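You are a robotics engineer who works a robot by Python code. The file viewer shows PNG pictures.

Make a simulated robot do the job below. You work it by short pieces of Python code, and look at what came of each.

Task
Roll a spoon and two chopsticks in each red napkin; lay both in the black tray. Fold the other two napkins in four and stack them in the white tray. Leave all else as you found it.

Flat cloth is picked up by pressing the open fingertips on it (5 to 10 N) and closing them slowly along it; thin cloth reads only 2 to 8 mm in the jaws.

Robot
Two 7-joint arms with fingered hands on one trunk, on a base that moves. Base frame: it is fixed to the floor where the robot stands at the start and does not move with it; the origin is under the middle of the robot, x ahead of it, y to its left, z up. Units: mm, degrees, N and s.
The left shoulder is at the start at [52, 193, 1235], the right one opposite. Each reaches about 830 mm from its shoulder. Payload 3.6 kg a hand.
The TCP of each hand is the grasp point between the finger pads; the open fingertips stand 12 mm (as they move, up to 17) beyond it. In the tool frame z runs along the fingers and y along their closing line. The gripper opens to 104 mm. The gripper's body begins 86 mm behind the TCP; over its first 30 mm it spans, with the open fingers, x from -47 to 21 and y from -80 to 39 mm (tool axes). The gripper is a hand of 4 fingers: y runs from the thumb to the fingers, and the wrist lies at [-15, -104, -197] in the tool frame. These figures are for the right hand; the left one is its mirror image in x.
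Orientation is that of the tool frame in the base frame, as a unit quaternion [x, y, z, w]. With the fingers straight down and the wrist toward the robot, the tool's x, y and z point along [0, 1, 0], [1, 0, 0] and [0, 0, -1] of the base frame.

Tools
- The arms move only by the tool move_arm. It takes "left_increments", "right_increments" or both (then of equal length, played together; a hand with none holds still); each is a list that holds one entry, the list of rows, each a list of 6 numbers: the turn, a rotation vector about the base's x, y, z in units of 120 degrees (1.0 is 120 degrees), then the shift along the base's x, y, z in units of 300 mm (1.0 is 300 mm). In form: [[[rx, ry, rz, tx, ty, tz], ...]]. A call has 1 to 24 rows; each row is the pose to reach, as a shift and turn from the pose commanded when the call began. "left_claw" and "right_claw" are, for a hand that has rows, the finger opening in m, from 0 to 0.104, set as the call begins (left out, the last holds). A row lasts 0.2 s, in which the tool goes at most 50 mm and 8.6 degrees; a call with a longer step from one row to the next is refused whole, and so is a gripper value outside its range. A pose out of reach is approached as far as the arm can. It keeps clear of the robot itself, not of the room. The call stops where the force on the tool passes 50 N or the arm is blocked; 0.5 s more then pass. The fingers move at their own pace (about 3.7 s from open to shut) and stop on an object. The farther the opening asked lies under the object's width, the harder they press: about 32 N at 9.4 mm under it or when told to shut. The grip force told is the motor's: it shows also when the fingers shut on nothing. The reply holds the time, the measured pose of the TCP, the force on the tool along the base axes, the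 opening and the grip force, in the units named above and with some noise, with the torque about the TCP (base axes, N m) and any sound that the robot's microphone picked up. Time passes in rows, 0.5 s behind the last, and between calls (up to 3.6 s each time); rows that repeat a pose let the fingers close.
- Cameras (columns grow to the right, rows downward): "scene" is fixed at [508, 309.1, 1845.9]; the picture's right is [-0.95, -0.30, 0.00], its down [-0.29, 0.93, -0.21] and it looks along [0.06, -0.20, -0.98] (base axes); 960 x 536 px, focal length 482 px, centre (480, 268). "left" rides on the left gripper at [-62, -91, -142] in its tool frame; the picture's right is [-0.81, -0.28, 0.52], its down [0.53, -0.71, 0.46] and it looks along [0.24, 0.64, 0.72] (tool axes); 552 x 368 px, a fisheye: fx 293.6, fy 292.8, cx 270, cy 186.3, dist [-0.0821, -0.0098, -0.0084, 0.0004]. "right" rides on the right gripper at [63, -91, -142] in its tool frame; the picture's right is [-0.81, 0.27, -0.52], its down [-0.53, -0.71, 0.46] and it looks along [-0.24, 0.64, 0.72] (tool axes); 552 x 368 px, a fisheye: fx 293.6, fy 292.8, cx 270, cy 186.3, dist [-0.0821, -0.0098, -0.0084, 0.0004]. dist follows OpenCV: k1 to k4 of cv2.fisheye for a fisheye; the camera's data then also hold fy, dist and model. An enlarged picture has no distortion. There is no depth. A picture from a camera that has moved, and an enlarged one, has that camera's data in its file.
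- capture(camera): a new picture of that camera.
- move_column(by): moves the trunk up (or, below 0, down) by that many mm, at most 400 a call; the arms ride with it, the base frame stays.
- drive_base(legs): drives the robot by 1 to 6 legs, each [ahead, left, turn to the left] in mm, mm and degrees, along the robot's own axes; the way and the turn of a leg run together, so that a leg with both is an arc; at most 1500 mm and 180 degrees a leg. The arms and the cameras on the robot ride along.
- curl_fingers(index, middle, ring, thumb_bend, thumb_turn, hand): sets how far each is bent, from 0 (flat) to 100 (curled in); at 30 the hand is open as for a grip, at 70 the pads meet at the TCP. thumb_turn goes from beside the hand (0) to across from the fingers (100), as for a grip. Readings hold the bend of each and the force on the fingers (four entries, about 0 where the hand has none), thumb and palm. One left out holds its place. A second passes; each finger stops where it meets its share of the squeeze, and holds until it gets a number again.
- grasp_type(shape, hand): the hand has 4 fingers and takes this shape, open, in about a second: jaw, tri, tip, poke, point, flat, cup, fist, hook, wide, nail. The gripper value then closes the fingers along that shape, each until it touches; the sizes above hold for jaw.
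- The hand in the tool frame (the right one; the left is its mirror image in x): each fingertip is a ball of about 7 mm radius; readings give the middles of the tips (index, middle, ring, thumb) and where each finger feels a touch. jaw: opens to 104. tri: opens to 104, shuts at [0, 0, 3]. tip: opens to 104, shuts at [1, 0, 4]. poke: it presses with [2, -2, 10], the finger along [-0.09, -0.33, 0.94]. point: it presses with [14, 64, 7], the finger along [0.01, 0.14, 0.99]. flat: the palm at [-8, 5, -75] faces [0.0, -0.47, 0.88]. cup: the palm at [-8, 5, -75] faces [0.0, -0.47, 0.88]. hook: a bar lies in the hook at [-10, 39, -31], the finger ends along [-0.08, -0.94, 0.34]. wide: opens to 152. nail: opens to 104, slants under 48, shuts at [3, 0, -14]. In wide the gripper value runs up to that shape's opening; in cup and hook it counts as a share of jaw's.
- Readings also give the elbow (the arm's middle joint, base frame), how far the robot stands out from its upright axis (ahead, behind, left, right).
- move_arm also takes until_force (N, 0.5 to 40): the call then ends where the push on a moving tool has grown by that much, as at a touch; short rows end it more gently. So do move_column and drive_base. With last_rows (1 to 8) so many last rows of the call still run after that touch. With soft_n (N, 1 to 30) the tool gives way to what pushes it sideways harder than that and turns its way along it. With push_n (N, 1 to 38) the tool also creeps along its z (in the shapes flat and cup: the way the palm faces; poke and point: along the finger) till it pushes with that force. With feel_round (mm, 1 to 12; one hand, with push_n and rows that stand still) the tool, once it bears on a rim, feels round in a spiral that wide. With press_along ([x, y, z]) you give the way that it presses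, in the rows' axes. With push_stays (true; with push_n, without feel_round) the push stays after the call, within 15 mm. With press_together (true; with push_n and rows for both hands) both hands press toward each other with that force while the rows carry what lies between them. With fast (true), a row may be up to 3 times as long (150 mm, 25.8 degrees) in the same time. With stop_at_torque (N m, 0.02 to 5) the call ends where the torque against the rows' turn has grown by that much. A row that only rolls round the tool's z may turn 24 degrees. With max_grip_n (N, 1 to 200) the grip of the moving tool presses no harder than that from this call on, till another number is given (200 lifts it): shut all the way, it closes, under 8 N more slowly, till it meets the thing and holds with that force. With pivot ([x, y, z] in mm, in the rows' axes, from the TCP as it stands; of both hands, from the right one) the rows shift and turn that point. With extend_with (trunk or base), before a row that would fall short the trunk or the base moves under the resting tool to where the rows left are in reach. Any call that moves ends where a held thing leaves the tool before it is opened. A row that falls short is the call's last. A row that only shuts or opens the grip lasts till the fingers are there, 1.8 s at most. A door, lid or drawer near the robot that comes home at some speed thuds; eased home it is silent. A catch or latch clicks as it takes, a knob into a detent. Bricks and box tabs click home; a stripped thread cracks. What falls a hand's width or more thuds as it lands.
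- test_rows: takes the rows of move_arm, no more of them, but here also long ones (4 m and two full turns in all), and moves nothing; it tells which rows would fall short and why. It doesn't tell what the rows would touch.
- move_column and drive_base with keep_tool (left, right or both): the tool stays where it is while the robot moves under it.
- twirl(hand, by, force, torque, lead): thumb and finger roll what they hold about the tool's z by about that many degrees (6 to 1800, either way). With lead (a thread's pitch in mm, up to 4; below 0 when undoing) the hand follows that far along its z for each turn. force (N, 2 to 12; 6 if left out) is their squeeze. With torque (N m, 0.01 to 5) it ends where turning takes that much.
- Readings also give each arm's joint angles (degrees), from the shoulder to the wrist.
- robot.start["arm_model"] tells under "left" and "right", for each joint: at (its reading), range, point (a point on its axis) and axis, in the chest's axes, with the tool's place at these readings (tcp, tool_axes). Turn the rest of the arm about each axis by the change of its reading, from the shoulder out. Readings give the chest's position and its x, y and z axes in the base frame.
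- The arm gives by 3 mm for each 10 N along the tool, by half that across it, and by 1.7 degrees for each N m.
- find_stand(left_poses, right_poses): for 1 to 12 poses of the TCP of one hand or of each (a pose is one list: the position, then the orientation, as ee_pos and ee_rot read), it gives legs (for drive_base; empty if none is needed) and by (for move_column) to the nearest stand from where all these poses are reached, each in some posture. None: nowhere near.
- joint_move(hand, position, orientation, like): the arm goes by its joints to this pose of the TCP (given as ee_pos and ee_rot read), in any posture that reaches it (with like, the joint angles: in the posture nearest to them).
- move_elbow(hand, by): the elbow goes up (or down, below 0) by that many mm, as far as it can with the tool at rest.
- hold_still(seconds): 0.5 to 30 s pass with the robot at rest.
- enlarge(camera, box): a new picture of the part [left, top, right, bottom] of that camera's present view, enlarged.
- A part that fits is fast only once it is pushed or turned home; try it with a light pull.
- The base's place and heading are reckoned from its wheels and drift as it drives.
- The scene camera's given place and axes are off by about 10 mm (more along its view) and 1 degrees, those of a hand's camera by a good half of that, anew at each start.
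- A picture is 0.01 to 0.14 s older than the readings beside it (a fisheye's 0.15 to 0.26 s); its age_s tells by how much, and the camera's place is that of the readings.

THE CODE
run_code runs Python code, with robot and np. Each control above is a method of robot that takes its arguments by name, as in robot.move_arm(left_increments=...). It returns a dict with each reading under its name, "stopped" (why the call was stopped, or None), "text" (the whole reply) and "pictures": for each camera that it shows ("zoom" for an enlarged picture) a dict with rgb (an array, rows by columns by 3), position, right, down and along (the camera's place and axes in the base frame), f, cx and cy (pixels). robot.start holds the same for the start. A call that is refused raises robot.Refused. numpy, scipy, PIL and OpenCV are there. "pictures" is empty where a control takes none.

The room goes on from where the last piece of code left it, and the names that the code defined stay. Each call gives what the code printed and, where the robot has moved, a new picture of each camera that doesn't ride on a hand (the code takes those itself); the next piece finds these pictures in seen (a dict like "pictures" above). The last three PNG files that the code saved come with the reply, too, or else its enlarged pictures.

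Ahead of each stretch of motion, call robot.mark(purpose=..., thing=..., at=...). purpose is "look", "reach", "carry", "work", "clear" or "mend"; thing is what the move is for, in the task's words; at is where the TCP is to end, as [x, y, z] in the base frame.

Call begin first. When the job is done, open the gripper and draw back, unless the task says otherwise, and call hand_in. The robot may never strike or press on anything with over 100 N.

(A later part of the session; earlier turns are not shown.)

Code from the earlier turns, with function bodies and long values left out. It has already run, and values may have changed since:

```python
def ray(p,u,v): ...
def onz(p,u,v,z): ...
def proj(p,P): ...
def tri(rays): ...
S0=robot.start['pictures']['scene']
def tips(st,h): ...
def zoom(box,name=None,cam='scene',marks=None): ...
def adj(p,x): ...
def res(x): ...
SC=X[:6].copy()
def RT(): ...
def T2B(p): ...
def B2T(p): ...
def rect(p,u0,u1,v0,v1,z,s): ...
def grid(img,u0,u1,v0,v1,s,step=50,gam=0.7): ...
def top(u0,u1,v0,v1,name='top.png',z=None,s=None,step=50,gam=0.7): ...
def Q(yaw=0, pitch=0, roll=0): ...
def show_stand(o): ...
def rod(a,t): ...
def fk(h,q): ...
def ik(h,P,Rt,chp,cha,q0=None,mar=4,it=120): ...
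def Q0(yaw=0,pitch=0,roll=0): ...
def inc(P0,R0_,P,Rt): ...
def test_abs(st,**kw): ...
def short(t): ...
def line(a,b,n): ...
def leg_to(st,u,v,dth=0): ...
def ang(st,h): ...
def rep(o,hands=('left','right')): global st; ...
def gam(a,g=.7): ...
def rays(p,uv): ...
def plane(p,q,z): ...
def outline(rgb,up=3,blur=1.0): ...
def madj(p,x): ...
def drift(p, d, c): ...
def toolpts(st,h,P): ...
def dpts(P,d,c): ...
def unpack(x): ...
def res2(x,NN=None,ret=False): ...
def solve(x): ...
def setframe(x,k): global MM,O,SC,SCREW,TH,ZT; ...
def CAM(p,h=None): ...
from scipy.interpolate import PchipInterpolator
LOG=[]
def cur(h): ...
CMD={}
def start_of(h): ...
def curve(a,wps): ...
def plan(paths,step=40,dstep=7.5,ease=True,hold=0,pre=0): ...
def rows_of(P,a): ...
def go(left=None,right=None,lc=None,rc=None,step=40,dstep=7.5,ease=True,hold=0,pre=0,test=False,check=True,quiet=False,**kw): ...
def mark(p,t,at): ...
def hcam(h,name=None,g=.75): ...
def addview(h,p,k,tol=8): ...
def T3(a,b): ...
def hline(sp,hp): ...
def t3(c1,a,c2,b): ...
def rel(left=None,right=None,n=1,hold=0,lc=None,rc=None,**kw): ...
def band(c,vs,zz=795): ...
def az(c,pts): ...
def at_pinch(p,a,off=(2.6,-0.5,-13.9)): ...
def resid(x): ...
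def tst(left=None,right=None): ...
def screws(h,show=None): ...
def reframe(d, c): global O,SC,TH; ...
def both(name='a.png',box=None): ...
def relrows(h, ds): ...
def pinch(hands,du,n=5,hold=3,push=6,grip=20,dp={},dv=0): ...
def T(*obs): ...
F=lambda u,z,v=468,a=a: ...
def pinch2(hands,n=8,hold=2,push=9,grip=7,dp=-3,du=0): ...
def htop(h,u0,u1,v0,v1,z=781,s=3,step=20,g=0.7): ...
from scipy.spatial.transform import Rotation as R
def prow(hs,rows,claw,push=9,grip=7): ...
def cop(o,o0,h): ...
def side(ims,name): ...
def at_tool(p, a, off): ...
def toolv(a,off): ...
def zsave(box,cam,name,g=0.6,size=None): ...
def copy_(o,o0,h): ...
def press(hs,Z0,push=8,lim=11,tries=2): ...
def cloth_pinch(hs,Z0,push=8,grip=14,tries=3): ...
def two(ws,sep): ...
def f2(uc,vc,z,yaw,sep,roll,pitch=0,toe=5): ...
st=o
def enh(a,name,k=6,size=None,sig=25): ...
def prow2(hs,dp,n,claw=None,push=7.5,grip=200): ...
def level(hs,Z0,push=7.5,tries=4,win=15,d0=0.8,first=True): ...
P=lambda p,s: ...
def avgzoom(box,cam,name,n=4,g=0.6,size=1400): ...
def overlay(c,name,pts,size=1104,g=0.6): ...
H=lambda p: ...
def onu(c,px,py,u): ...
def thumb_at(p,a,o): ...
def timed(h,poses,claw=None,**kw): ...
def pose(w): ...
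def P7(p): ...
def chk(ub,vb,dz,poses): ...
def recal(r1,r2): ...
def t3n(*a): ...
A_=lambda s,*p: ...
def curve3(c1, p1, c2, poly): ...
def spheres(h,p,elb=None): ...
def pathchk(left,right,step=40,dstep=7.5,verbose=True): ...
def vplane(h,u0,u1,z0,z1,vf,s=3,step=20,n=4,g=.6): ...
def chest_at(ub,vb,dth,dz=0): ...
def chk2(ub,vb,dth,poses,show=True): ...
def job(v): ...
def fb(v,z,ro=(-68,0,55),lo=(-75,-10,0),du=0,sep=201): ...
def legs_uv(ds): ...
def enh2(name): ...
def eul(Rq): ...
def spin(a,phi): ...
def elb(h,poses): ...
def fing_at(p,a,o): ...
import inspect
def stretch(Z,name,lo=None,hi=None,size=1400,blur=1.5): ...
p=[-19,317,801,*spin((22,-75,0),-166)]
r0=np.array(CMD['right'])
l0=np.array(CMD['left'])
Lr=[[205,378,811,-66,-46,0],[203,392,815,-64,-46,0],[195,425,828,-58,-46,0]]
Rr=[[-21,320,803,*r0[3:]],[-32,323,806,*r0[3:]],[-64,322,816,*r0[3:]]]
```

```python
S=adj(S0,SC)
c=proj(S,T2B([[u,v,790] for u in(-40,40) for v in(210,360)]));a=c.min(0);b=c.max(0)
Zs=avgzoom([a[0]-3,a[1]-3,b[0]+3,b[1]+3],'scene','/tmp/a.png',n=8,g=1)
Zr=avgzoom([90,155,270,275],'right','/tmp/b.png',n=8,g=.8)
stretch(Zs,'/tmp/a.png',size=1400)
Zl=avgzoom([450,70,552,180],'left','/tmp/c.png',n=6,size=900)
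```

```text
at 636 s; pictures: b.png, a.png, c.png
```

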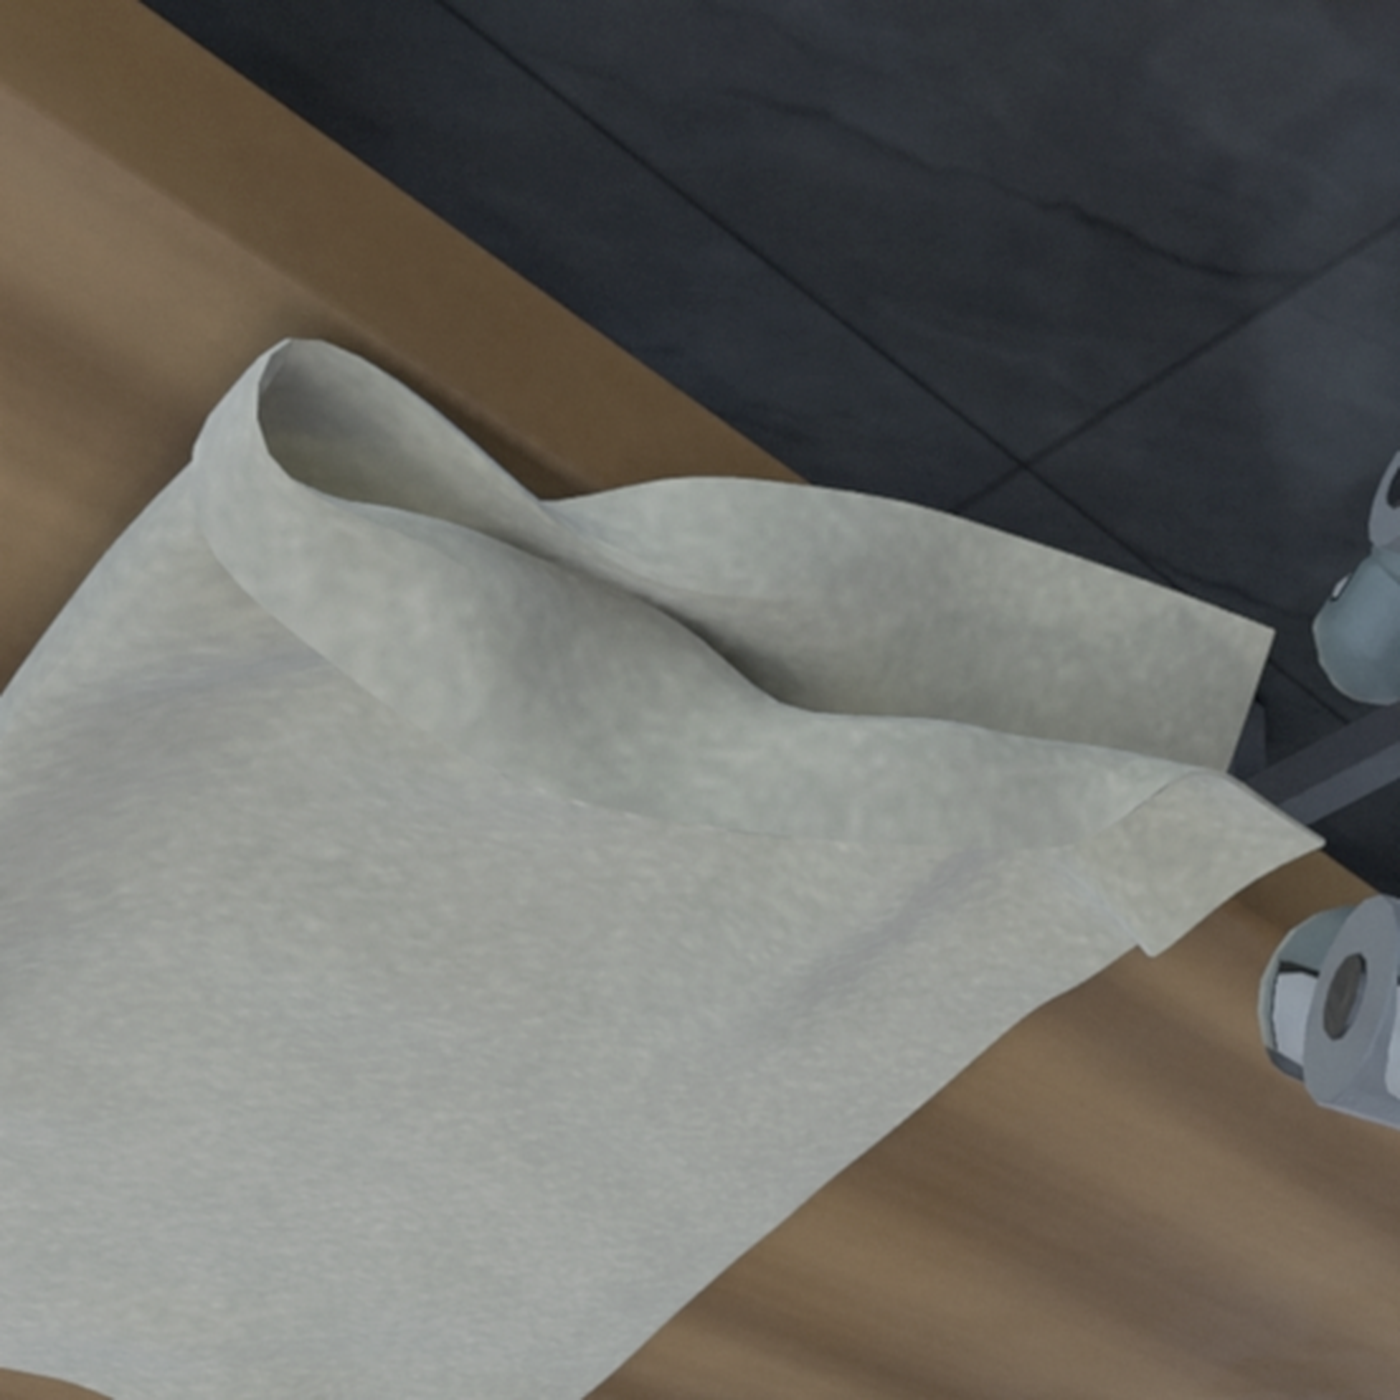

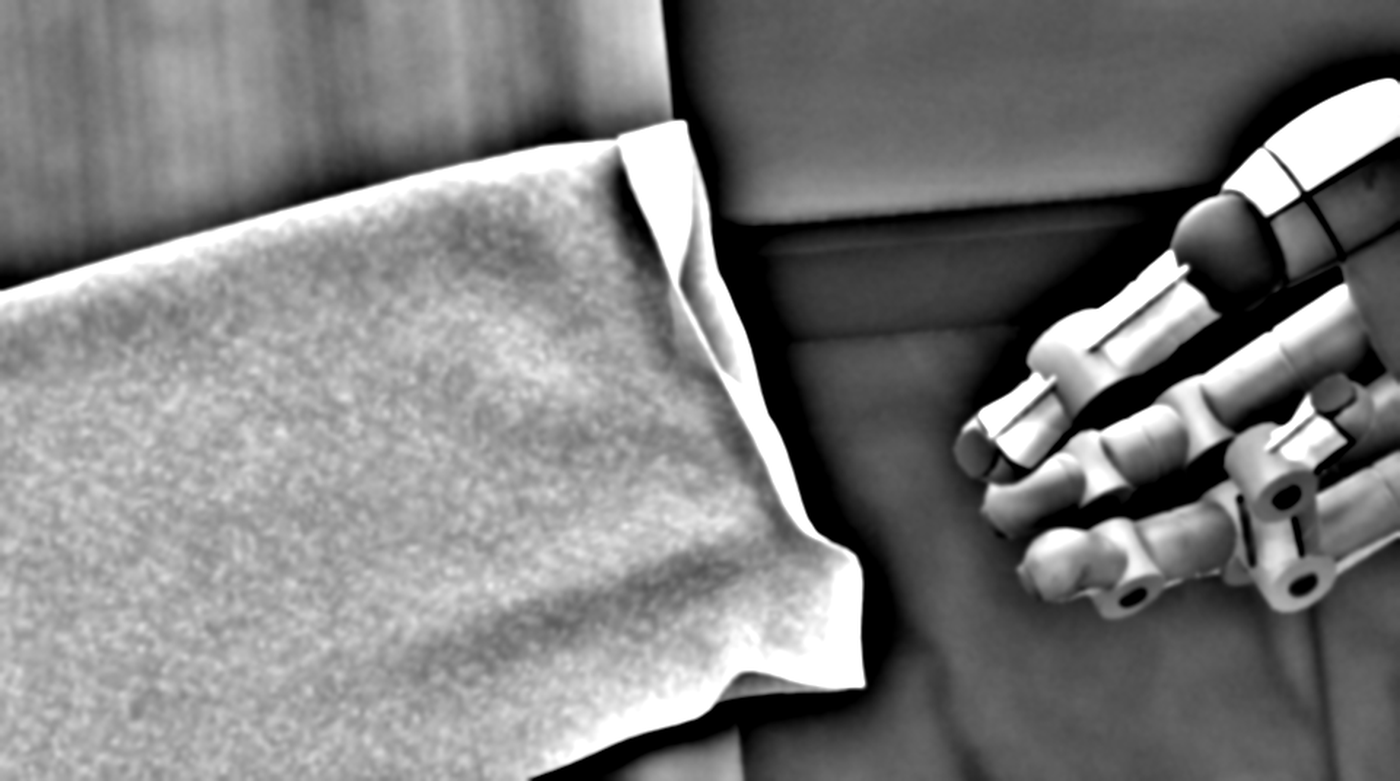

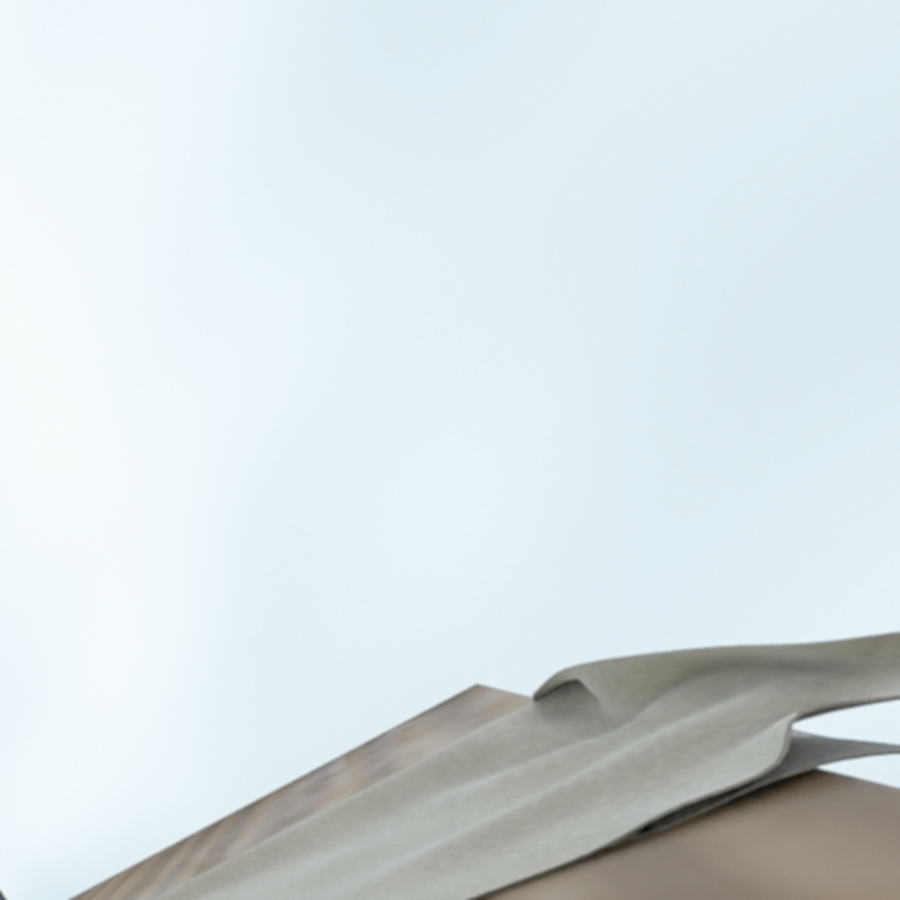

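```python
cs=CAM(Zs);cr=CAM(Zr,'right');f1=960/1400;f3=552/1400
for n_,a,b in [('top corner',(865,685),(1325,843)),('kink',(750,673),(1150,955)),('cuff hem fold',(618,135),(193,455)),('crease fold',(685,121),(288,340)),('bend',(855,558),(1200,770))]:
    X,e=t3(cs,A_(f1,*a),cr,A_(f3,*b));print(n_,X.round(1),np.round(e,1))
hem=[(200,530),(250,595),(380,700),(540,790),(700,825),(850,848),(1080,845),(1110,825),(1190,772)]
for a in [(645,205),(675,285),(710,360),(760,460),(805,530)]:
    X,e=curve3(cs,A_(f1,*a),cr,np.array(hem)*f3);print('hem',X.round(1),np.round(e,1))
low=[(288,340),(325,343),(400,385),(540,500),(620,490),(700,478),(850,492),(1000,530),(1275,632)]
for a in [(700,175),(715,260),(745,330),(765,400)]:
    X,e=curve3(cs,A_(f1,*a),cr,np.array(low)*f3);print('low',X.round(1),np.round(e,1))
for z in (755,760,765,770,775): print('A',z,B2T(onz(cr,*A_(f3,1275,632),z)).round(1))
```

```text
top corner [-27.1 351.6 789.7] [0.7 0.7]
kink [ -2.3 348.6 796.3] [0.5 0.5]
cuff hem fold [ 11.8 229.1 792.1] [0.7 0.7]
crease fold [ -3.2 226.8 788.9] [1.8 1.8]
bend [-27.8 326.2 793.5] [1.3 1.3]
hem [  9.8 251.1 807.1] [0. 0.]
hem [  5.9 270.6 810.9] [0. 0.]
hem [  0.2 286.7 809.4] [0.1 0.1]
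hem [ -8.3 307.1 804.8] [0.1 0.1]
hem [-16.3 321.2 800.7] [0. 0.]
low [ -4.7 236.2 786.3] [0. 0.]
low [ -5.6 256.1 788.2] [0. 0.]
low [-11.4 268.3 779.5] [0. 0.]
low [-14.9 281.6 773.1] [0.1 0.1]
A 755 [-24.3 347.2 755. ]
A 760 [-27.7 342.9 760. ]
A 765 [-31.1 338.7 765. ]
A 770 [-34.5 334.4 770. ]
A 775 [-38.  330.1 775. ]
at 636 s; pictures: none, as the robot has not moved
```

```python
aR=(22,-50,0);aL=(-5,-50,0)
Lhold=[112,274,793,-45,-8,0]
Rr0=fing_at([42,246,794],aR,50);Rr1=fing_at([-24,237,788],aR,50)
Lg=[-10,328,793,*aL];Rg=[-9,240,793,*aR]
up=f2(-42,290,1040,5,86,8,-20,8)
poses=[(Lhold,Rr0),(Lhold,Rr1),(Lg,Rg),up]
def scan(ub,vb,dth,poses):
    chp,cha=chest_at(ub,vb,dth);q={'left':np.array([30,40,-40,95,40,20,0.]),'right':np.array([30,40,-40,95,40,20,0.])};out=[]
    q['right']=np.array(QR0);worst=0;ev=1e9;gap=1e9;Qs=[]
    for pl,pr in poses:
        S_={}
        for h,p in(('left',pl),('right',pr)):
            q[h],e,a,el=ik(h,T2B(np.array(p[:3],float)),Q(*p[3:]),chp,cha,q0=q[h],mar=1.5,it=150);S_[h]=spheres(h,np.array(p,float),el);worst=max(worst,e,a*3);Qs.append(q[h].copy())
            if h=='right': ev=min(ev,B2T(el)[1])
        D=np.linalg.norm(S_['left'][0][:,None]-S_['right'][0][None],axis=2)-S_['left'][1][:,None]-S_['right'][1][None];gap=min(gap,D.min())
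    return worst,ev,gap,np.array(Qs)
print([ (j['range']) for j in robot.start['arm_model']['right']['joints']] if 'joints' in robot.start['arm_model']['right'] else robot.start['arm_model']['right'].keys())
# an earlier thumb-under posture of the right arm as the seed
for o in LOG[::-1][:14]: print(round(o.get('time',0) or 0,1),np.round(o['right_joint angles']).astype(int),np.round(o['left_joint angles']).astype(int))
```

```text
dict_keys(['at', 'range', 'point', 'axis', 'slides', 'tcp', 'tool_axes'])
0 [  53   56  -81  123 -147   36   32] [ 32  47 -44  91  59  14 -15]
0 [  58   50  -83  114 -141   34   28] [ 52  44 -66  78  48  21   4]
0 [  66   40  -77  109 -118   61   50] [ 52  44 -66  78  48  21   4]
0 [ 36  49 -40 100 -48  16  59] [ 77  11 -53  56  45 -38   1]
0 [  77   62  -86  122 -107   15  107] [ 72  32 -52  86  58 -49  -3]
0 [  68   43  -90  115 -137   31  109] [ 51  41 -45  81  91 -30 -49]
0 [ 43  47 -69  88 -96 -36 146] [ 70   4 -52  41  38 -16   2]
0 [ 42  45 -70  87 -97 -38 146] [ 76  10 -58  46  61 -32 -16]
0 [ 42  44 -71  85 -98 -39 147] [ 76  10 -58  46  61 -32 -16]
0 [ 44  42 -72  82 -99 -38 149] [ 76  10 -58  46  61 -32 -16]
0 [  42   44  -73   82 -101  -40  151] [ 76   9 -58  44  63 -31 -18]
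0 [  44   42  -73   80 -101  -39  151] [ 76   9 -58  44  63 -31 -18]
0 [ 44  44 -72  82 -99 -38 150] [ 76   9 -58  44  63 -31 -18]
0 [ 21  26 -39 118 -21 -85 150] [ 76   9 -58  45  63 -31 -18]
at 636 s; pictures: none, as the robot has not moved
```

```python
print(robot.start['arm_model']['right']['range'],robot.start['arm_model']['left']['range'])
for o in LOG[::-1][14:75:3]: 
    print(np.round(o['right_joint angles']).astype(int),np.round(o['left_joint angles']).astype(int), np.round(eul(RT().inv()*R.from_quat(o['right_ee_rot'])) if False else B2T(np.array(o['right_ee_pos']))))
```

```text
[[-66.0, 170.0], [-23.0, 147.0], [-147.0, 147.0], [2.0, 144.0], [-164.0, 164.0], [-115.0, 115.0], [-172.0, 172.0]] [[-66.0, 170.0], [-23.0, 147.0], [-147.0, 147.0], [2.0, 144.0], [-164.0, 164.0], [-115.0, 115.0], [-172.0, 172.0]]
[ 29  18 -41 108 -22 -85 149] [ 76   9 -58  44  63 -31 -18] [-12. 258. 812.]
[ 48  23 -94  98 -61 -68 103] [ 51  43 -44  78  96 -29 -54] [  8. 437. 798.]
[  57   44 -103  112  -79  -46  119] [ 51  43 -44  78  96 -29 -54] [-60. 440. 835.]
[ 65  30 -86 112 -17 -73 152] [ 79  24 -52  52  79 -48 -37] [ 16. 486. 890.]
[  96   28  -40  109   40 -108   47] [ 45   9 -45 113   4 -54 105] [ 156.  551. 1210.]
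[107  51 -36  87  56 -85  19] [ 60  29 -19 126  28 -87  34] [ 466.  185. 1084.]
[ 83  50 -40  77  54 -65  14] [ 60  29 -19 126  28 -87  34] [468. 158. 831.]
[ 90  39 -43  54  54 -57   3] [ 60  29 -19 126  28 -87  34] [521. 158. 797.]
[ 81  18 -57  94  19 -69  57] [ 62  23 -25 102  25 -71  28] [399. 896. 808.]
[ 98   6 -53  56  23 -44  42] [ 86  12 -26  65  27 -50  14] [563. 893. 895.]
[104  13 -45 107  30 -97  55] [  88   17  -14  116   31 -104   28] [ 380.  899. 1076.]
[ 79  11 -44 108  25 -98  52] [ 66  24 -19 117  34 -99  33] [ 335.  899. 1100.]
[ 13  26 -52 101 -94 -42 109] [   0   18  -35  101 -115  -28  121] [ -4. 646. 798.]
[  9  30 -54 102 -98 -46 113] [   0   18  -35  101 -115  -28  121] [-38. 625. 788.]
[ 15  28 -53  97 -96 -43 116] [   2   19  -36  100 -113  -28  120] [  6. 617. 780.]
[ 60  19 -91 114  36 -56   4] [ 33  82 -41 118  52 -29  34] [ 22. 676. 794.]
[ 61  17 -73 100  22 -64  35] [ 33  82 -41 118  52 -29  35] [225. 641. 812.]
[  51    8  -71  126  -12 -111   82] [ 47  61 -43 128  51 -52  29] [158. 627. 924.]
[ 44  26 -68 127  -5 -93  81] [ 38  49 -47 129  25 -64  50] [160. 556. 853.]
[ 42  29 -70 118  -6 -79  82] [ 33  45 -51 120  14 -55  53] [169. 546. 793.]
[ 41  33 -69 120  -6 -72  86] [ 32  48 -50 120  19 -48  53] [169. 546. 798.]
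at 636 s; pictures: none, as the robot has not moved
```

```python
QR0=[20,30,-55,100,-95,-40,115]
def scan(ub,vb,dth,poses,ql=[30,40,-40,95,59,14,-15],qr=QR0):
    chp,cha=chest_at(ub,vb,dth);q={'left':np.array(ql,float),'right':np.array(qr,float)};worst=0;ev=1e9;gap=[];Qs=[]
    for pl,pr in poses:
        S_={}
        for h,p in(('left',pl),('right',pr)):
            q[h],e,a,el=ik(h,T2B(np.array(p[:3],float)),Q(*p[3:]),chp,cha,q0=q[h],mar=1.5,it=150);S_[h]=spheres(h,np.array(p,float),el);worst=max(worst,e,a*3);Qs.append(q[h].copy())
            if h=='right': ev=min(ev,B2T(el)[1])
        D=np.linalg.norm(S_['left'][0][:,None]-S_['right'][0][None],axis=2)-S_['left'][1][:,None]-S_['right'][1][None];gap.append(D.min())
    return worst,ev,np.round(gap),np.round(np.array(Qs)).astype(int)
for ub,vb,dth in [(-349,543,-29.6),(-400,450,-15),(-400,400,-10),(-403,350,0),(-403,400,0),(-440,380,0),(-420,330,0),(-420,300,5)]:
    w,ev,g,Qs=scan(ub,vb,dth,poses);print(ub,vb,dth,'err %.0f elbow v %.0f'%(w,ev),g);print('  L',[list(map(int,a)) for a in Qs[0::2][[0,2,3]]]);print('  R',[list(map(int,a)) for a in Qs[1::2][[0,2,3]]])
```

```text
-349 543 -29.6 err 4 elbow v 45 [ 68. 106.   0.  -4.]
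  L [[30, -20, -6, 90, -11, -56, -11], [4, -19, -33, 76, -122, -62, 108], [24, -22, -56, 131, -69, -104, 37]]
  R [[86, 32, -144, 76, -90, -66, 170], [88, 38, -144, 84, -94, -66, 168], [150, 64, -146, 136, 31, -14, 72]]
-400 450 -15 err 10 elbow v -60 [ 68. 106.   0.  -4.]
  L [[37, -9, -17, 84, 6, -57, -13], [2, -10, -33, 87, -119, -46, 107], [17, -22, -49, 141, -55, -93, 21]]
  R [[40, 44, -71, 84, -120, -35, 163], [35, 49, -68, 94, -116, -34, 157], [95, 72, -84, 142, 40, -43, 60]]
-400 400 -10 err 27 elbow v -99 [ 68. 106.   0.  -4.]
  L [[37, -4, -21, 87, 13, -58, -15], [-9, -21, -15, 92, 20, 27, -44], [21, -17, -49, 142, 129, 99, -160]]
  R [[32, 43, -65, 90, -112, -34, 150], [27, 47, -62, 99, -108, -34, 143], [93, 68, -81, 142, 41, -50, 64]]
-403 350 0 err 47 elbow v -121 [ 68. 106.   0.  -4.]
  L [[41, -1, -30, 83, 21, -57, -17], [-10, -22, -12, 95, -11, 20, -15], [18, -22, -45, 142, -43, -96, 9]]
  R [[22, 42, -58, 94, -103, -39, 137], [17, 45, -56, 103, -100, -40, 131], [102, 67, -88, 142, 44, -56, 72]]
-403 400 0 err 40 elbow v -102 [ 68. 106.   0.  -4.]
  L [[42, -10, -28, 77, 14, -56, -18], [-7, -22, -20, 88, 12, 24, -39], [16, -22, -51, 141, 136, 92, -167]]
  R [[22, 48, -58, 93, -107, -41, 147], [17, 52, -56, 102, -104, -42, 141], [80, 84, -68, 142, 49, -41, 57]]
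-440 380 0 err 26 elbow v -104 [ 68. 106.   0.  -4.]
  L [[49, -6, -30, 69, 21, -53, -18], [-2, -21, -16, 87, 9, 20, -34], [21, -22, -41, 139, -36, -92, 10]]
  R [[28, 44, -58, 89, -106, -37, 146], [22, 47, -56, 98, -102, -37, 139], [82, 73, -69, 142, 39, -55, 67]]
-420 330 0 err 39 elbow v -115 [ 68. 106.   0.  -4.]
  L [[45, 2, -31, 81, 26, -56, -17], [-7, -22, -8, 95, -20, 18, -4], [22, -22, -38, 142, -37, -97, 6]]
  R [[25, 38, -58, 93, -102, -37, 135], [19, 41, -56, 101, -98, -37, 128], [93, 58, -78, 142, 38, -68, 75]]
-420 300 5 err 45 elbow v -104 [ 68. 106.   0.  -4.]
  L [[48, 4, -36, 78, 31, -54, -19], [-6, -15, -12, 96, -18, 15, -2], [24, -22, -33, 142, -29, -99, 2]]
  R [[21, 37, -55, 94, -98, -40, 129], [16, 39, -54, 102, -95, -41, 122], [102, 53, -86, 142, 38, -77, 85]]
at 636 s; pictures: none, as the robot has not moved
```

```python
def track(Ls,Rs,ub=None,vb=None,dth=None,q0=None,show=True,n=6,dz=0):
    # Ls,Rs: key poses (first = start); slerp between them
    from scipy.spatial.transform import Slerp
    chp,cha=(np.array(st['chest position']),st['chest axes']) if ub is None else chest_at(ub,vb,dth,dz)
    q=q0 or {h:np.array(st[h+'_joint angles']) for h in('left','right')};q=dict(q)
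    for i in range(len(Ls)-1):
        ev=1e9;gap=1e9;w=0
        for f in np.linspace(0,1,n+1)[1:]:
            S_={}
            for h,W in(('left',Ls),('right',Rs)):
                a,b=np.array(W[i],float),np.array(W[i+1],float)
                r=Slerp([0,1],R.concatenate([Q(*a[3:]),Q(*b[3:])]))(f);p=np.r_[a[:3]+(b[:3]-a[:3])*f,eul(r)]
                q[h],e,an,el=ik(h,T2B(p[:3]),r,chp,cha,q0=q[h],mar=1.5,it=100);S_[h]=spheres(h,p,el);w=max(w,e,3*an)
                if h=='right': ev=min(ev,B2T(el)[1]);E_=B2T(el)
            D=np.linalg.norm(S_['left'][0][:,None]-S_['right'][0][None],axis=2)-S_['left'][1][:,None]-S_['right'][1][None];gap=min(gap,D.min())
        if show: print(' ',i,'err %.0f ev %.0f gap %.0f'%(w,ev,gap),'L',np.round(q['left']).astype(int),'R',np.round(q['right']).astype(int),E_.round())
    return q
for yr in (12,4,-4):
    aR=(yr,-50,0);aL=(yr-28,-50,0)
    Rs=[cur('right'),[-60,300,850,*spin((8,-60,0),-105)],[-30,270,850,*spin((yr,-50,0),-50)],fing_at([45,246,815],aR,50),fing_at([42,246,794],aR,50),fing_at([-24,237,788],aR,50),[-9,240,793,*aR],[-9,240,793,*aR],[0,250,930,yr,-35,5]]
    Ls=[cur('left'),[170,390,850,-55,-35,0],[140,320,840,-50,-20,0],[112,274,805,-45,-8,0],[112,274,793,-45,-8,0],[112,274,793,-45,-8,0],[40,345,850,-35,-30,0],[-10,328,793,*aL],[0,338,930,yr-25,-35,-12]]
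    print(yr);track(Ls,Rs)
```

```text
12
  0 err 0 ev 71 gap 174 L [ 20  18 -10 105  40 -29 -23] R [ 56  61 -76 117 -79  24  38] [-438.   71. 1095.]
  1 err 0 ev 74 gap 87 L [ 26  -3 -11 103   9 -52 -12] R [ 39  55 -56 104 -31  26  34] [-456.  101. 1050.]
  2 err 0 ev 115 gap 63 L [ 32 -14 -12  92  -9 -59  -4] R [ 23  33 -36  86  -8  21  34] [-449.  198.  964.]
  3 err 0 ev 200 gap 63 L [ 31 -14 -12  90  -9 -57  -3] R [ 23  31 -36  81  -8  25  33] [-444.  207.  958.]
  4 err 0 ev 206 gap 75 L [ 31 -14 -12  90  -9 -57  -3] R [ 13  36 -31  86  -6  30  31] [-497.  206.  972.]
  5 err 0 ev 199 gap 94 L [ -1 -15 -17 118 -24 -33   4] R [ 18  36 -33  90  -7  23  33] [-477.  199.  970.]
  6 err 0 ev 199 gap 3 L [   1  -12  -33   84 -121  -50  108] R [ 18  36 -33  90  -7  23  33] [-477.  199.  970.]
  7 err 0 ev 76 gap 8 L [-10 -22 -32 126 -64 -36  40] R [ 49  62 -59 122  10 -13  50] [-451.   76. 1089.]
4
  0 err 0 ev 71 gap 174 L [ 20  18 -10 105  40 -29 -23] R [ 56  61 -76 117 -79  24  38] [-438.   71. 1095.]
  1 err 0 ev 75 gap 83 L [ 26  -3 -11 103   9 -52 -12] R [ 32  55 -51 108 -31  16  33] [-473.  112. 1042.]
  2 err 0 ev 132 gap 55 L [ 32 -14 -12  92  -9 -59  -4] R [ 16  25 -27  91 -13  15  32] [-463.  245.  945.]
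  3 err 0 ev 246 gap 56 L [ 31 -14 -12  90  -9 -57  -3] R [ 16  23 -26  85 -13  19  31] [-458.  253.  941.]
  4 err 0 ev 253 gap 68 L [ 31 -14 -12  90  -9 -57  -3] R [  6  28 -21  90 -12  25  29] [-511.  255.  956.]
  5 err 0 ev 245 gap 91 L [ -1 -15 -17 118 -24 -33   4] R [ 11  28 -24  94 -12  17  32] [-490.  245.  952.]
  6 err 0 ev 245 gap 4 L [   1   -7  -34   89 -119  -42  108] R [ 11  28 -24  94 -12  17  32] [-490.  245.  952.]
  7 err 0 ev 107 gap 9 L [ -6 -13 -31 130 -47 -39  31] R [ 34  55 -43 126   8 -24  45] [-467.  107. 1046.]
-4
  0 err 0 ev 71 gap 174 L [ 20  18 -10 105  40 -29 -23] R [ 56  61 -76 117 -79  24  38] [-438.   71. 1095.]
  1 err 0 ev 75 gap 79 L [ 26  -3 -11 103   9 -52 -12] R [ 25  53 -46 113 -34   7  33] [-488.  128. 1030.]
  2 err 0 ev 156 gap 47 L [ 32 -14 -12  92  -9 -59  -4] R [ 10  15 -19  93 -22  12  32] [-466.  302.  931.]
  3 err 0 ev 304 gap 48 L [ 31 -14 -12  90  -9 -57  -3] R [ 10  13 -18  88 -23  16  31] [-461.  310.  929.]
  4 err 0 ev 310 gap 61 L [ 31 -14 -12  90  -9 -57  -3] R [  1  17 -13  93 -21  21  31] [-513.  313.  944.]
  5 err 0 ev 301 gap 83 L [ -1 -15 -17 118 -24 -33   4] R [  5  18 -17  96 -22  14  33] [-493.  301.  939.]
  6 err 0 ev 301 gap 7 L [   1   -1  -35   93 -116  -35  109] R [  5  18 -17  96 -22  14  33] [-493.  301.  939.]
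  7 err 0 ev 145 gap 11 L [  2   1 -34 132 -36 -46  34] R [ 25  46 -35 130   1 -34  44] [-474.  145. 1008.]
at 636 s; pictures: none, as the robot has not moved
```

```python
aK=(16,-30,0)
Rk=fing_at([33,246,822],aK,60)
Rw=[[-66,314,835,*spin((18,-68,0),-140)],[-58,296,856,*spin((14,-56,0),-100)],[-38,270,858,*spin((13,-44,0),-55)],[-14,247,842,*spin((15,-34,0),-18)],list(Rk)]
Lw=[[186,412,840,-56,-40,0],[163,378,848,-53,-31,0],[133,333,842,-50,-21,0],[106,297,824,-47,-11,0],[92,280,802,-45,-5,0]]
print(np.round(Rw,0)); print(pathchk(Lw,Rw,verbose=False)); track([cur('left')]+Lw,[cur('right')]+Rw,n=3)
go(left=Lw,right=Rw,dstep=8.2,test=True)
print([k_ for k_ in st if 'elbow' in k_]); 
for p in Rw: print(np.round(B2T(T2B(np.array(p[:3]))+Q(*p[3:]).apply([[0,-38.3,2.5],[6,37,4],[-11,37,4]]))).tolist())
for a_ in [f2(0,0,793,0,81,0,-50,13.5),([-10,331,793,-10,-50,0],[-9,241,793,18,-50,0])]:
    S1=spheres('left',np.array(a_[0],float));S2=spheres('right',np.array(a_[1],float));print((np.linalg.norm(S1[0][:,None]-S2[0][None],axis=2)-S1[1][:,None]-S2[1][None]).min())
```

```text
[[-66. 314. 835. 132.  45. -58.]
 [-58. 296. 856. 110.   8. -56.]
 [-38. 270. 858.  76. -23. -38.]
 [-14. 247. 842.  36. -32. -12.]
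 [  0. 237. 807.  16. -30.   0.]]
45.998072041166566
  0 err 0 ev 70 gap 196 L [ 21  31 -19  99  57 -12 -28] R [  61   59  -82  121 -112   33   32] [-421.   70. 1092.]
  1 err 0 ev 67 gap 158 L [ 20  11  -8 106  31 -37 -20] R [ 60  60 -76 114 -68  32  33] [-426.   67. 1099.]
  2 err 0 ev 70 gap 92 L [ 24  -2 -10 107  10 -52 -13] R [ 52  60 -68 108 -40  24  46] [-441.   77. 1084.]
  3 err 0 ev 79 gap 60 L [ 27 -11 -12 101  -4 -61  -8] R [ 51  58 -69 107 -27   5  64] [-437.   82. 1074.]
  4 err 0 ev 87 gap 46 L [ 30 -16 -13  94 -11 -63  -4] R [ 47  53 -67 103 -21  -5  69] [-429.   98. 1049.]
Traceback (most recent call last):
  File "code331", line 6, in <module>
    go(left=Lw,right=Rw,dstep=8.2,test=True)
    ~~^^^^^^^^^^^^^^^^^^^^^^^^^^^^^^^^^^^^^^
  File "code18", line 32, in go
    assert n<=24,n
           ^^^^^
AssertionError: 27
at 636 s; pictures: none, as the robot has not moved
```

```python
from scipy.spatial.transform import RotationSpline
def planq(paths,step=40,dstep=8.2,hold=0):
    W={h:np.array([start_of(h)]+[list(p) for p in w],float) for h,w in paths.items()}
    Rr={h:R.concatenate([Q(*p[3:]) for p in W[h]]) for h in W}
    ang=lambda r:np.degrees((r[1:]*r[:-1].inv()).magnitude())
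    seg=np.max([np.maximum(np.linalg.norm(np.diff(W[h][:,:3],axis=0),axis=1)/step,ang(Rr[h])/dstep) for h in W],0)+1e-3
    s=np.r_[0,np.cumsum(seg)];Fp={h:PchipInterpolator(s,W[h][:,:3],axis=0) for h in W};Fr={h:RotationSpline(s,Rr[h]) for h in W}
    s2=np.linspace(0,s[-1],400)
    d=np.max([np.maximum(np.linalg.norm(np.diff(Fp[h](s2),axis=0),axis=1)/step,ang(Fr[h](s2))/dstep) for h in W],0)+1e-9
    A=np.r_[0,np.cumsum(d)];n=max(1,int(np.ceil(A[-1]+(1 if A[-1]>1.5 else 0)-1e-3)));w=np.ones(n)
    if n>2:w[0]=w[-1]=.5
    t=np.interp(np.cumsum(w)/w.sum()*A[-1],A,s2)
    return {h:np.array([np.r_[Fp[h](a),eul(Fr[h](a))] for a in t]+[W[h][-1]]*hold) for h in W},{h:W[h][0] for h in W}
def goq(left=None,right=None,lc=None,rc=None,step=40,dstep=8.2,hold=0,test=False,**kw):
    global st
    paths={h:w for h,w in (('left',left),('right',right)) if w is not None}
    P,A=planq(paths,step,dstep,hold);n=len(next(iter(P.values())));assert n<=24,n
    a={h+'_increments':rows_of(P[h],A[h]) for h in P};t=robot.test_rows(**a)['text']
    if test: print(n,'rows:',short(t));return P
    if 'every row is in reach' not in t: print('NOT MOVED',t);raise RuntimeError('reach')
    if lc is not None:a['left_claw']=lc/1000
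    if rc is not None:a['right_claw']=rc/1000
    o=robot.move_arm(**a,**kw);LOG.append(o)
    for h in P:
        if o['stopped'] is None and 'push_n' not in kw: CMD[h]=np.array(paths[h][-1],float)
        else: CMD.pop(h,None)
    rep(o,list(P));return o
P_=goq(left=Lw,right=Rw,test=True)
print([k_ for k_ in st if 'elbow' in k_])
for p in P_['right'][::2]: print(np.round(p).astype(int),np.round(B2T(T2B(np.array(p[:3]))+Q(*p[3:]).apply([[0,-38.3,2.5],[6,37,4],[-11,37,4]]))).astype(int).tolist())
for a_ in [f2(0,0,793,0,81,0,-50,13.5),([-10,331,793,-10,-50,0],[-9,241,793,18,-50,0])]:
    S1=spheres('left',np.array(a_[0],float));S2=spheres('right',np.array(a_[1],float));print((np.linalg.norm(S1[0][:,None]-S2[0][None],axis=2)-S1[1][:,None]-S2[1][None]).min())
```

```text
23 rows: every row is in reach
['left_elbow', 'right_elbow']
[-65 321 819 152  66 -47] [[-49, 315, 853], [-72, 324, 782], [-77, 339, 787]]
[-66 317 830 137  53 -56] [[-47, 302, 859], [-78, 328, 796], [-80, 343, 804]]
[-66 312 839 128  39 -59] [[-45, 289, 862], [-80, 331, 810], [-79, 343, 822]]
[-63 305 849 120  25 -58] [[-44, 276, 864], [-78, 332, 826], [-74, 341, 839]]
[-59 298 855 112  12 -56] [[-43, 264, 862], [-72, 330, 840], [-65, 337, 854]]
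[-55 291 857 103   0 -53] [[-44, 254, 855], [-64, 327, 850], [-54, 329, 863]]
[-48 282 858  93 -11 -48] [[-44, 245, 848], [-51, 320, 858], [-40, 318, 870]]
[-40 273 858  81 -21 -41] [[-45, 238, 842], [-36, 310, 865], [-24, 304, 875]]
[-32 263 856  65 -28 -31] [[-44, 233, 836], [-20, 297, 868], [-8, 287, 876]]
[-21 253 849  48 -32 -19] [[-42, 229, 827], [-1, 282, 864], [9, 269, 868]]
[-10 244 834  30 -32  -8] [[-37, 228, 812], [17, 265, 850], [25, 250, 852]]
[  0 237 807  16 -30   0] [[-30, 228, 786], [31, 252, 822], [36, 235, 822]]
-7.420871912642973
4.813228665023125
at 636 s; pictures: scene
```

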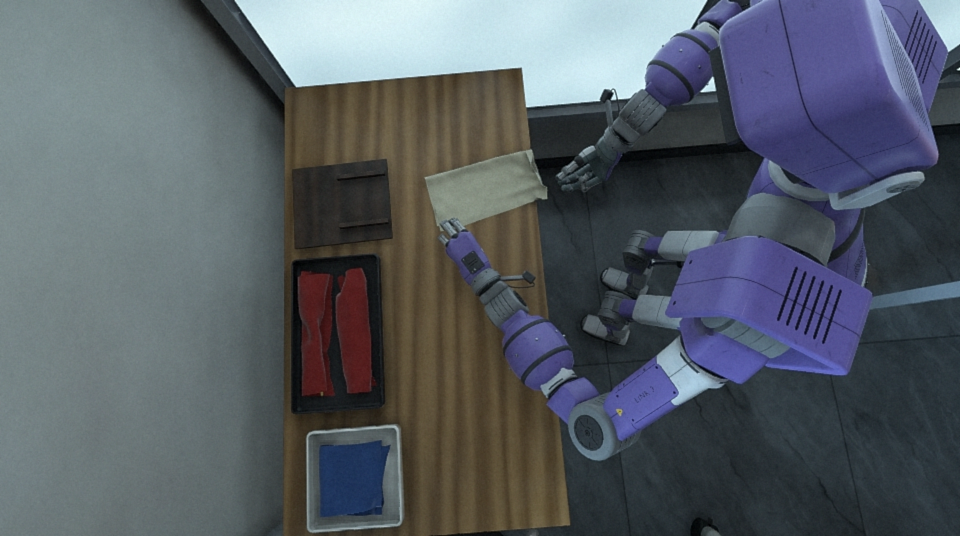

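```python
print(B2T(np.array(st['right_elbow'])).round())
mark('reach','beige napkin: hold the strip and smooth its cuff',list(Rk[:3]))
goq(left=Lw,right=Rw,rc=60)
print(B2T(np.array(st['right_elbow'])).round());print(B2T(tips(st,'right')).round(1)); print(B2T(tips(st,'left')).round(1))
top(-80,160,160,400,'/tmp/a.png',step=20)
both('/tmp/b.png')
```

```text
[-428.   85. 1067.]
t 641.4 stopped: None base [-349.   543.3] -29.6
  left [ 91.3 280.5 802.4] [-45.2  -5.1  -0.1] F [ 0.1  0.1 -0.4] open 25.6 grip 0.2 ff [0.1, 0.1, 0.0, 0.0, 0.1, 0.1] q [ 37.   4. -33.  94.  -2. -66.  20.]
  right [  0.1 236.9 807.2] [ 15.7 -29.9  -0. ] F [-0.2  0.1 -0.5] open 59.8 grip 0.1 ff [0.0, 0.0, 0.0, 0.1, 0.1, 0.1] q [ 47.  53. -67. 103. -22.  -5.  70.]
  > left joints allow a turn about the tool's z of: [130.0, -60.0]
  > right joints allow a turn about the tool's z of: [110.0, -200.0]
  > stops so far: 1
[-429.   97. 1049.]
[[ 29.7 254.1 822. ]
 [ 35.7 237.8 822.8]
 [-25.6 204.3 851.1]
 [-30.  229.2 785.2]]
[[ 98.5 259.9 799.9]
 [111.3 272.5 800.7]
 [100.8 307.  857.3]
 [ 77.8 294.9 796.8]]
at 641 s; pictures: scene, a.png, b.png
```

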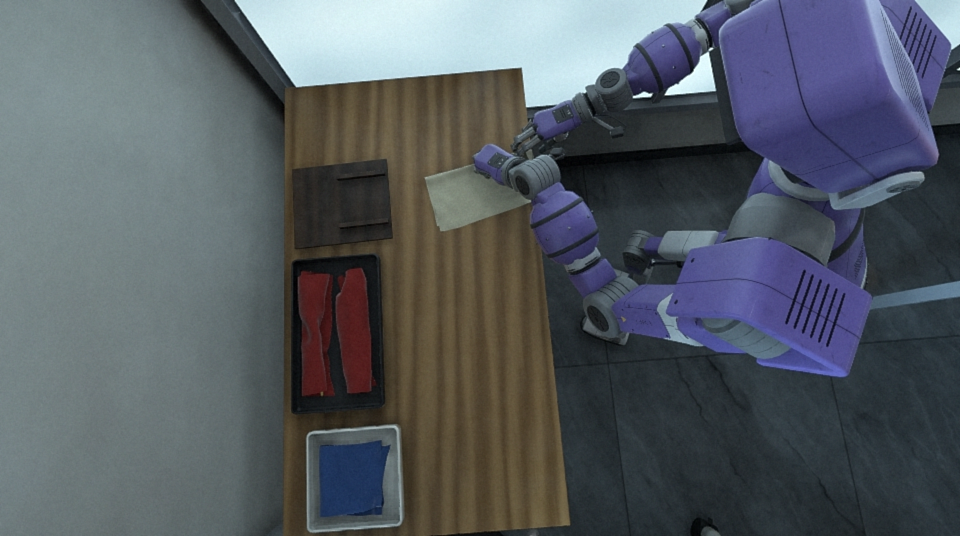

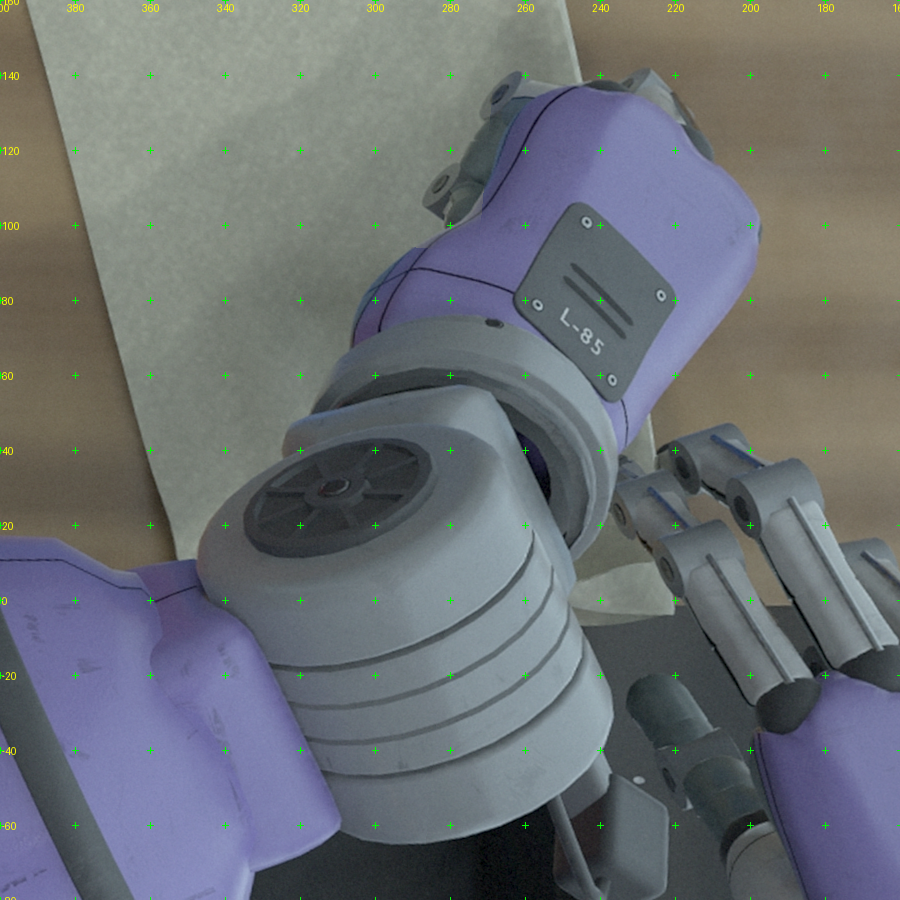

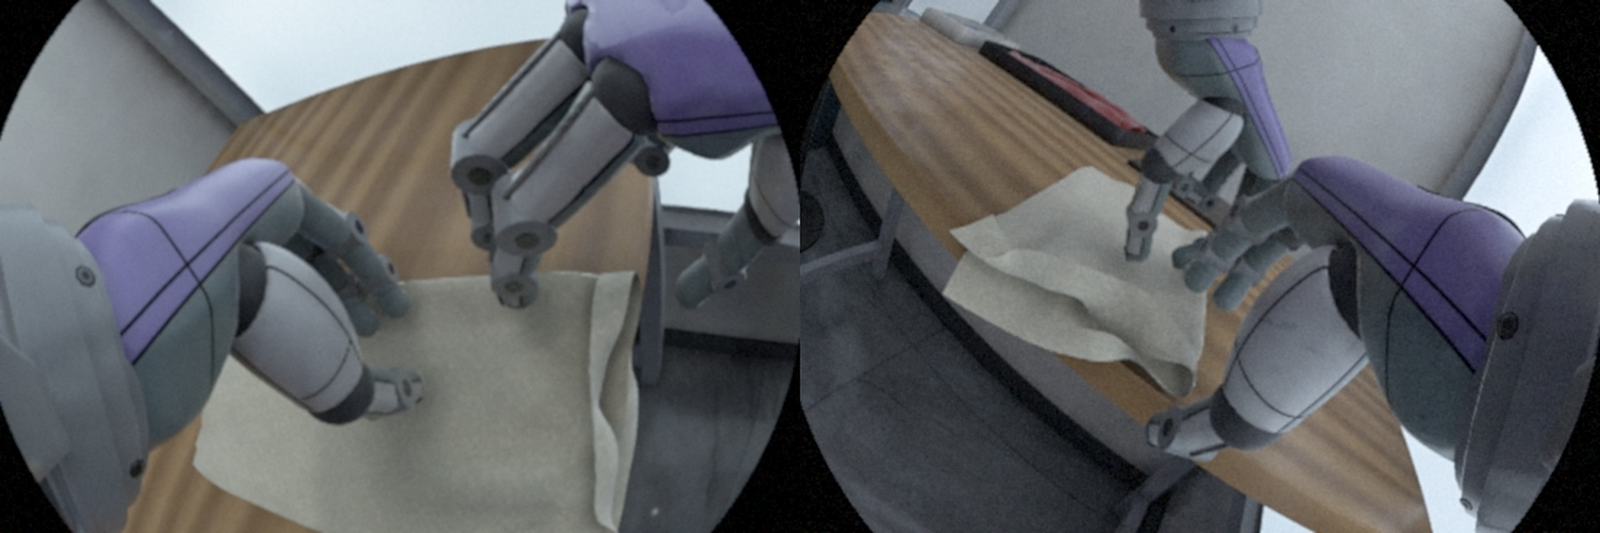

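```python
mark('work','beige napkin: hold the strip and smooth its cuff',[92,280,792])
Rk1=fing_at([32,243,794],aK,60)
go(left=[[92,280,791.5,-45,-0.5,0]],right=[list(Rk1)],step=7,hold=1)
print(B2T(tips(st,'right')).round(1)); print(B2T(tips(st,'left')).round(1))
Zl=avgzoom([320,160,480,320],'left','/tmp/a.png',n=4,size=1000)
Zr=avgzoom([90,130,330,330],'right','/tmp/b.png',n=4,size=1000)
```

```text
t 643.0 stopped: None base [-349.   543.3] -29.6
  left [ 91.3 280.3 792.7] [-45.   -0.6   0. ] F [-0.4 -0.2  0.9] open 25.6 grip 0.0 ff [0.1, 0.0, 0.1, 0.0, 0.0, 0.1] q [ 45.   9. -43.  90.   5. -68.  30.]
  right [ -0.9 233.6 780. ] [ 15.9 -30.   -0.2] F [0.4 0.3 0.8] open 60.8 grip 0.0 ff [0.0, 0.0, 0.0, 0.0, 0.0, 0.0] q [ 42.  49. -62.  97. -25.  -1.  69.]
  > left joints allow a turn about the tool's z of: [110.0, -80.0]
  > right joints allow a turn about the tool's z of: [120.0, -190.0]
  > stops so far: 1
[[ 28.6 250.8 794.8]
 [ 35.7 234.9 796.1]
 [-26.6 200.9 823.9]
 [-30.9 225.8 757.9]]
[[ 98.4 259.9 788.6]
 [111.3 272.5 789.5]
 [103.7 303.6 848.4]
 [ 77.5 294.9 788.7]]
at 643 s; pictures: scene, a.png, b.png
```

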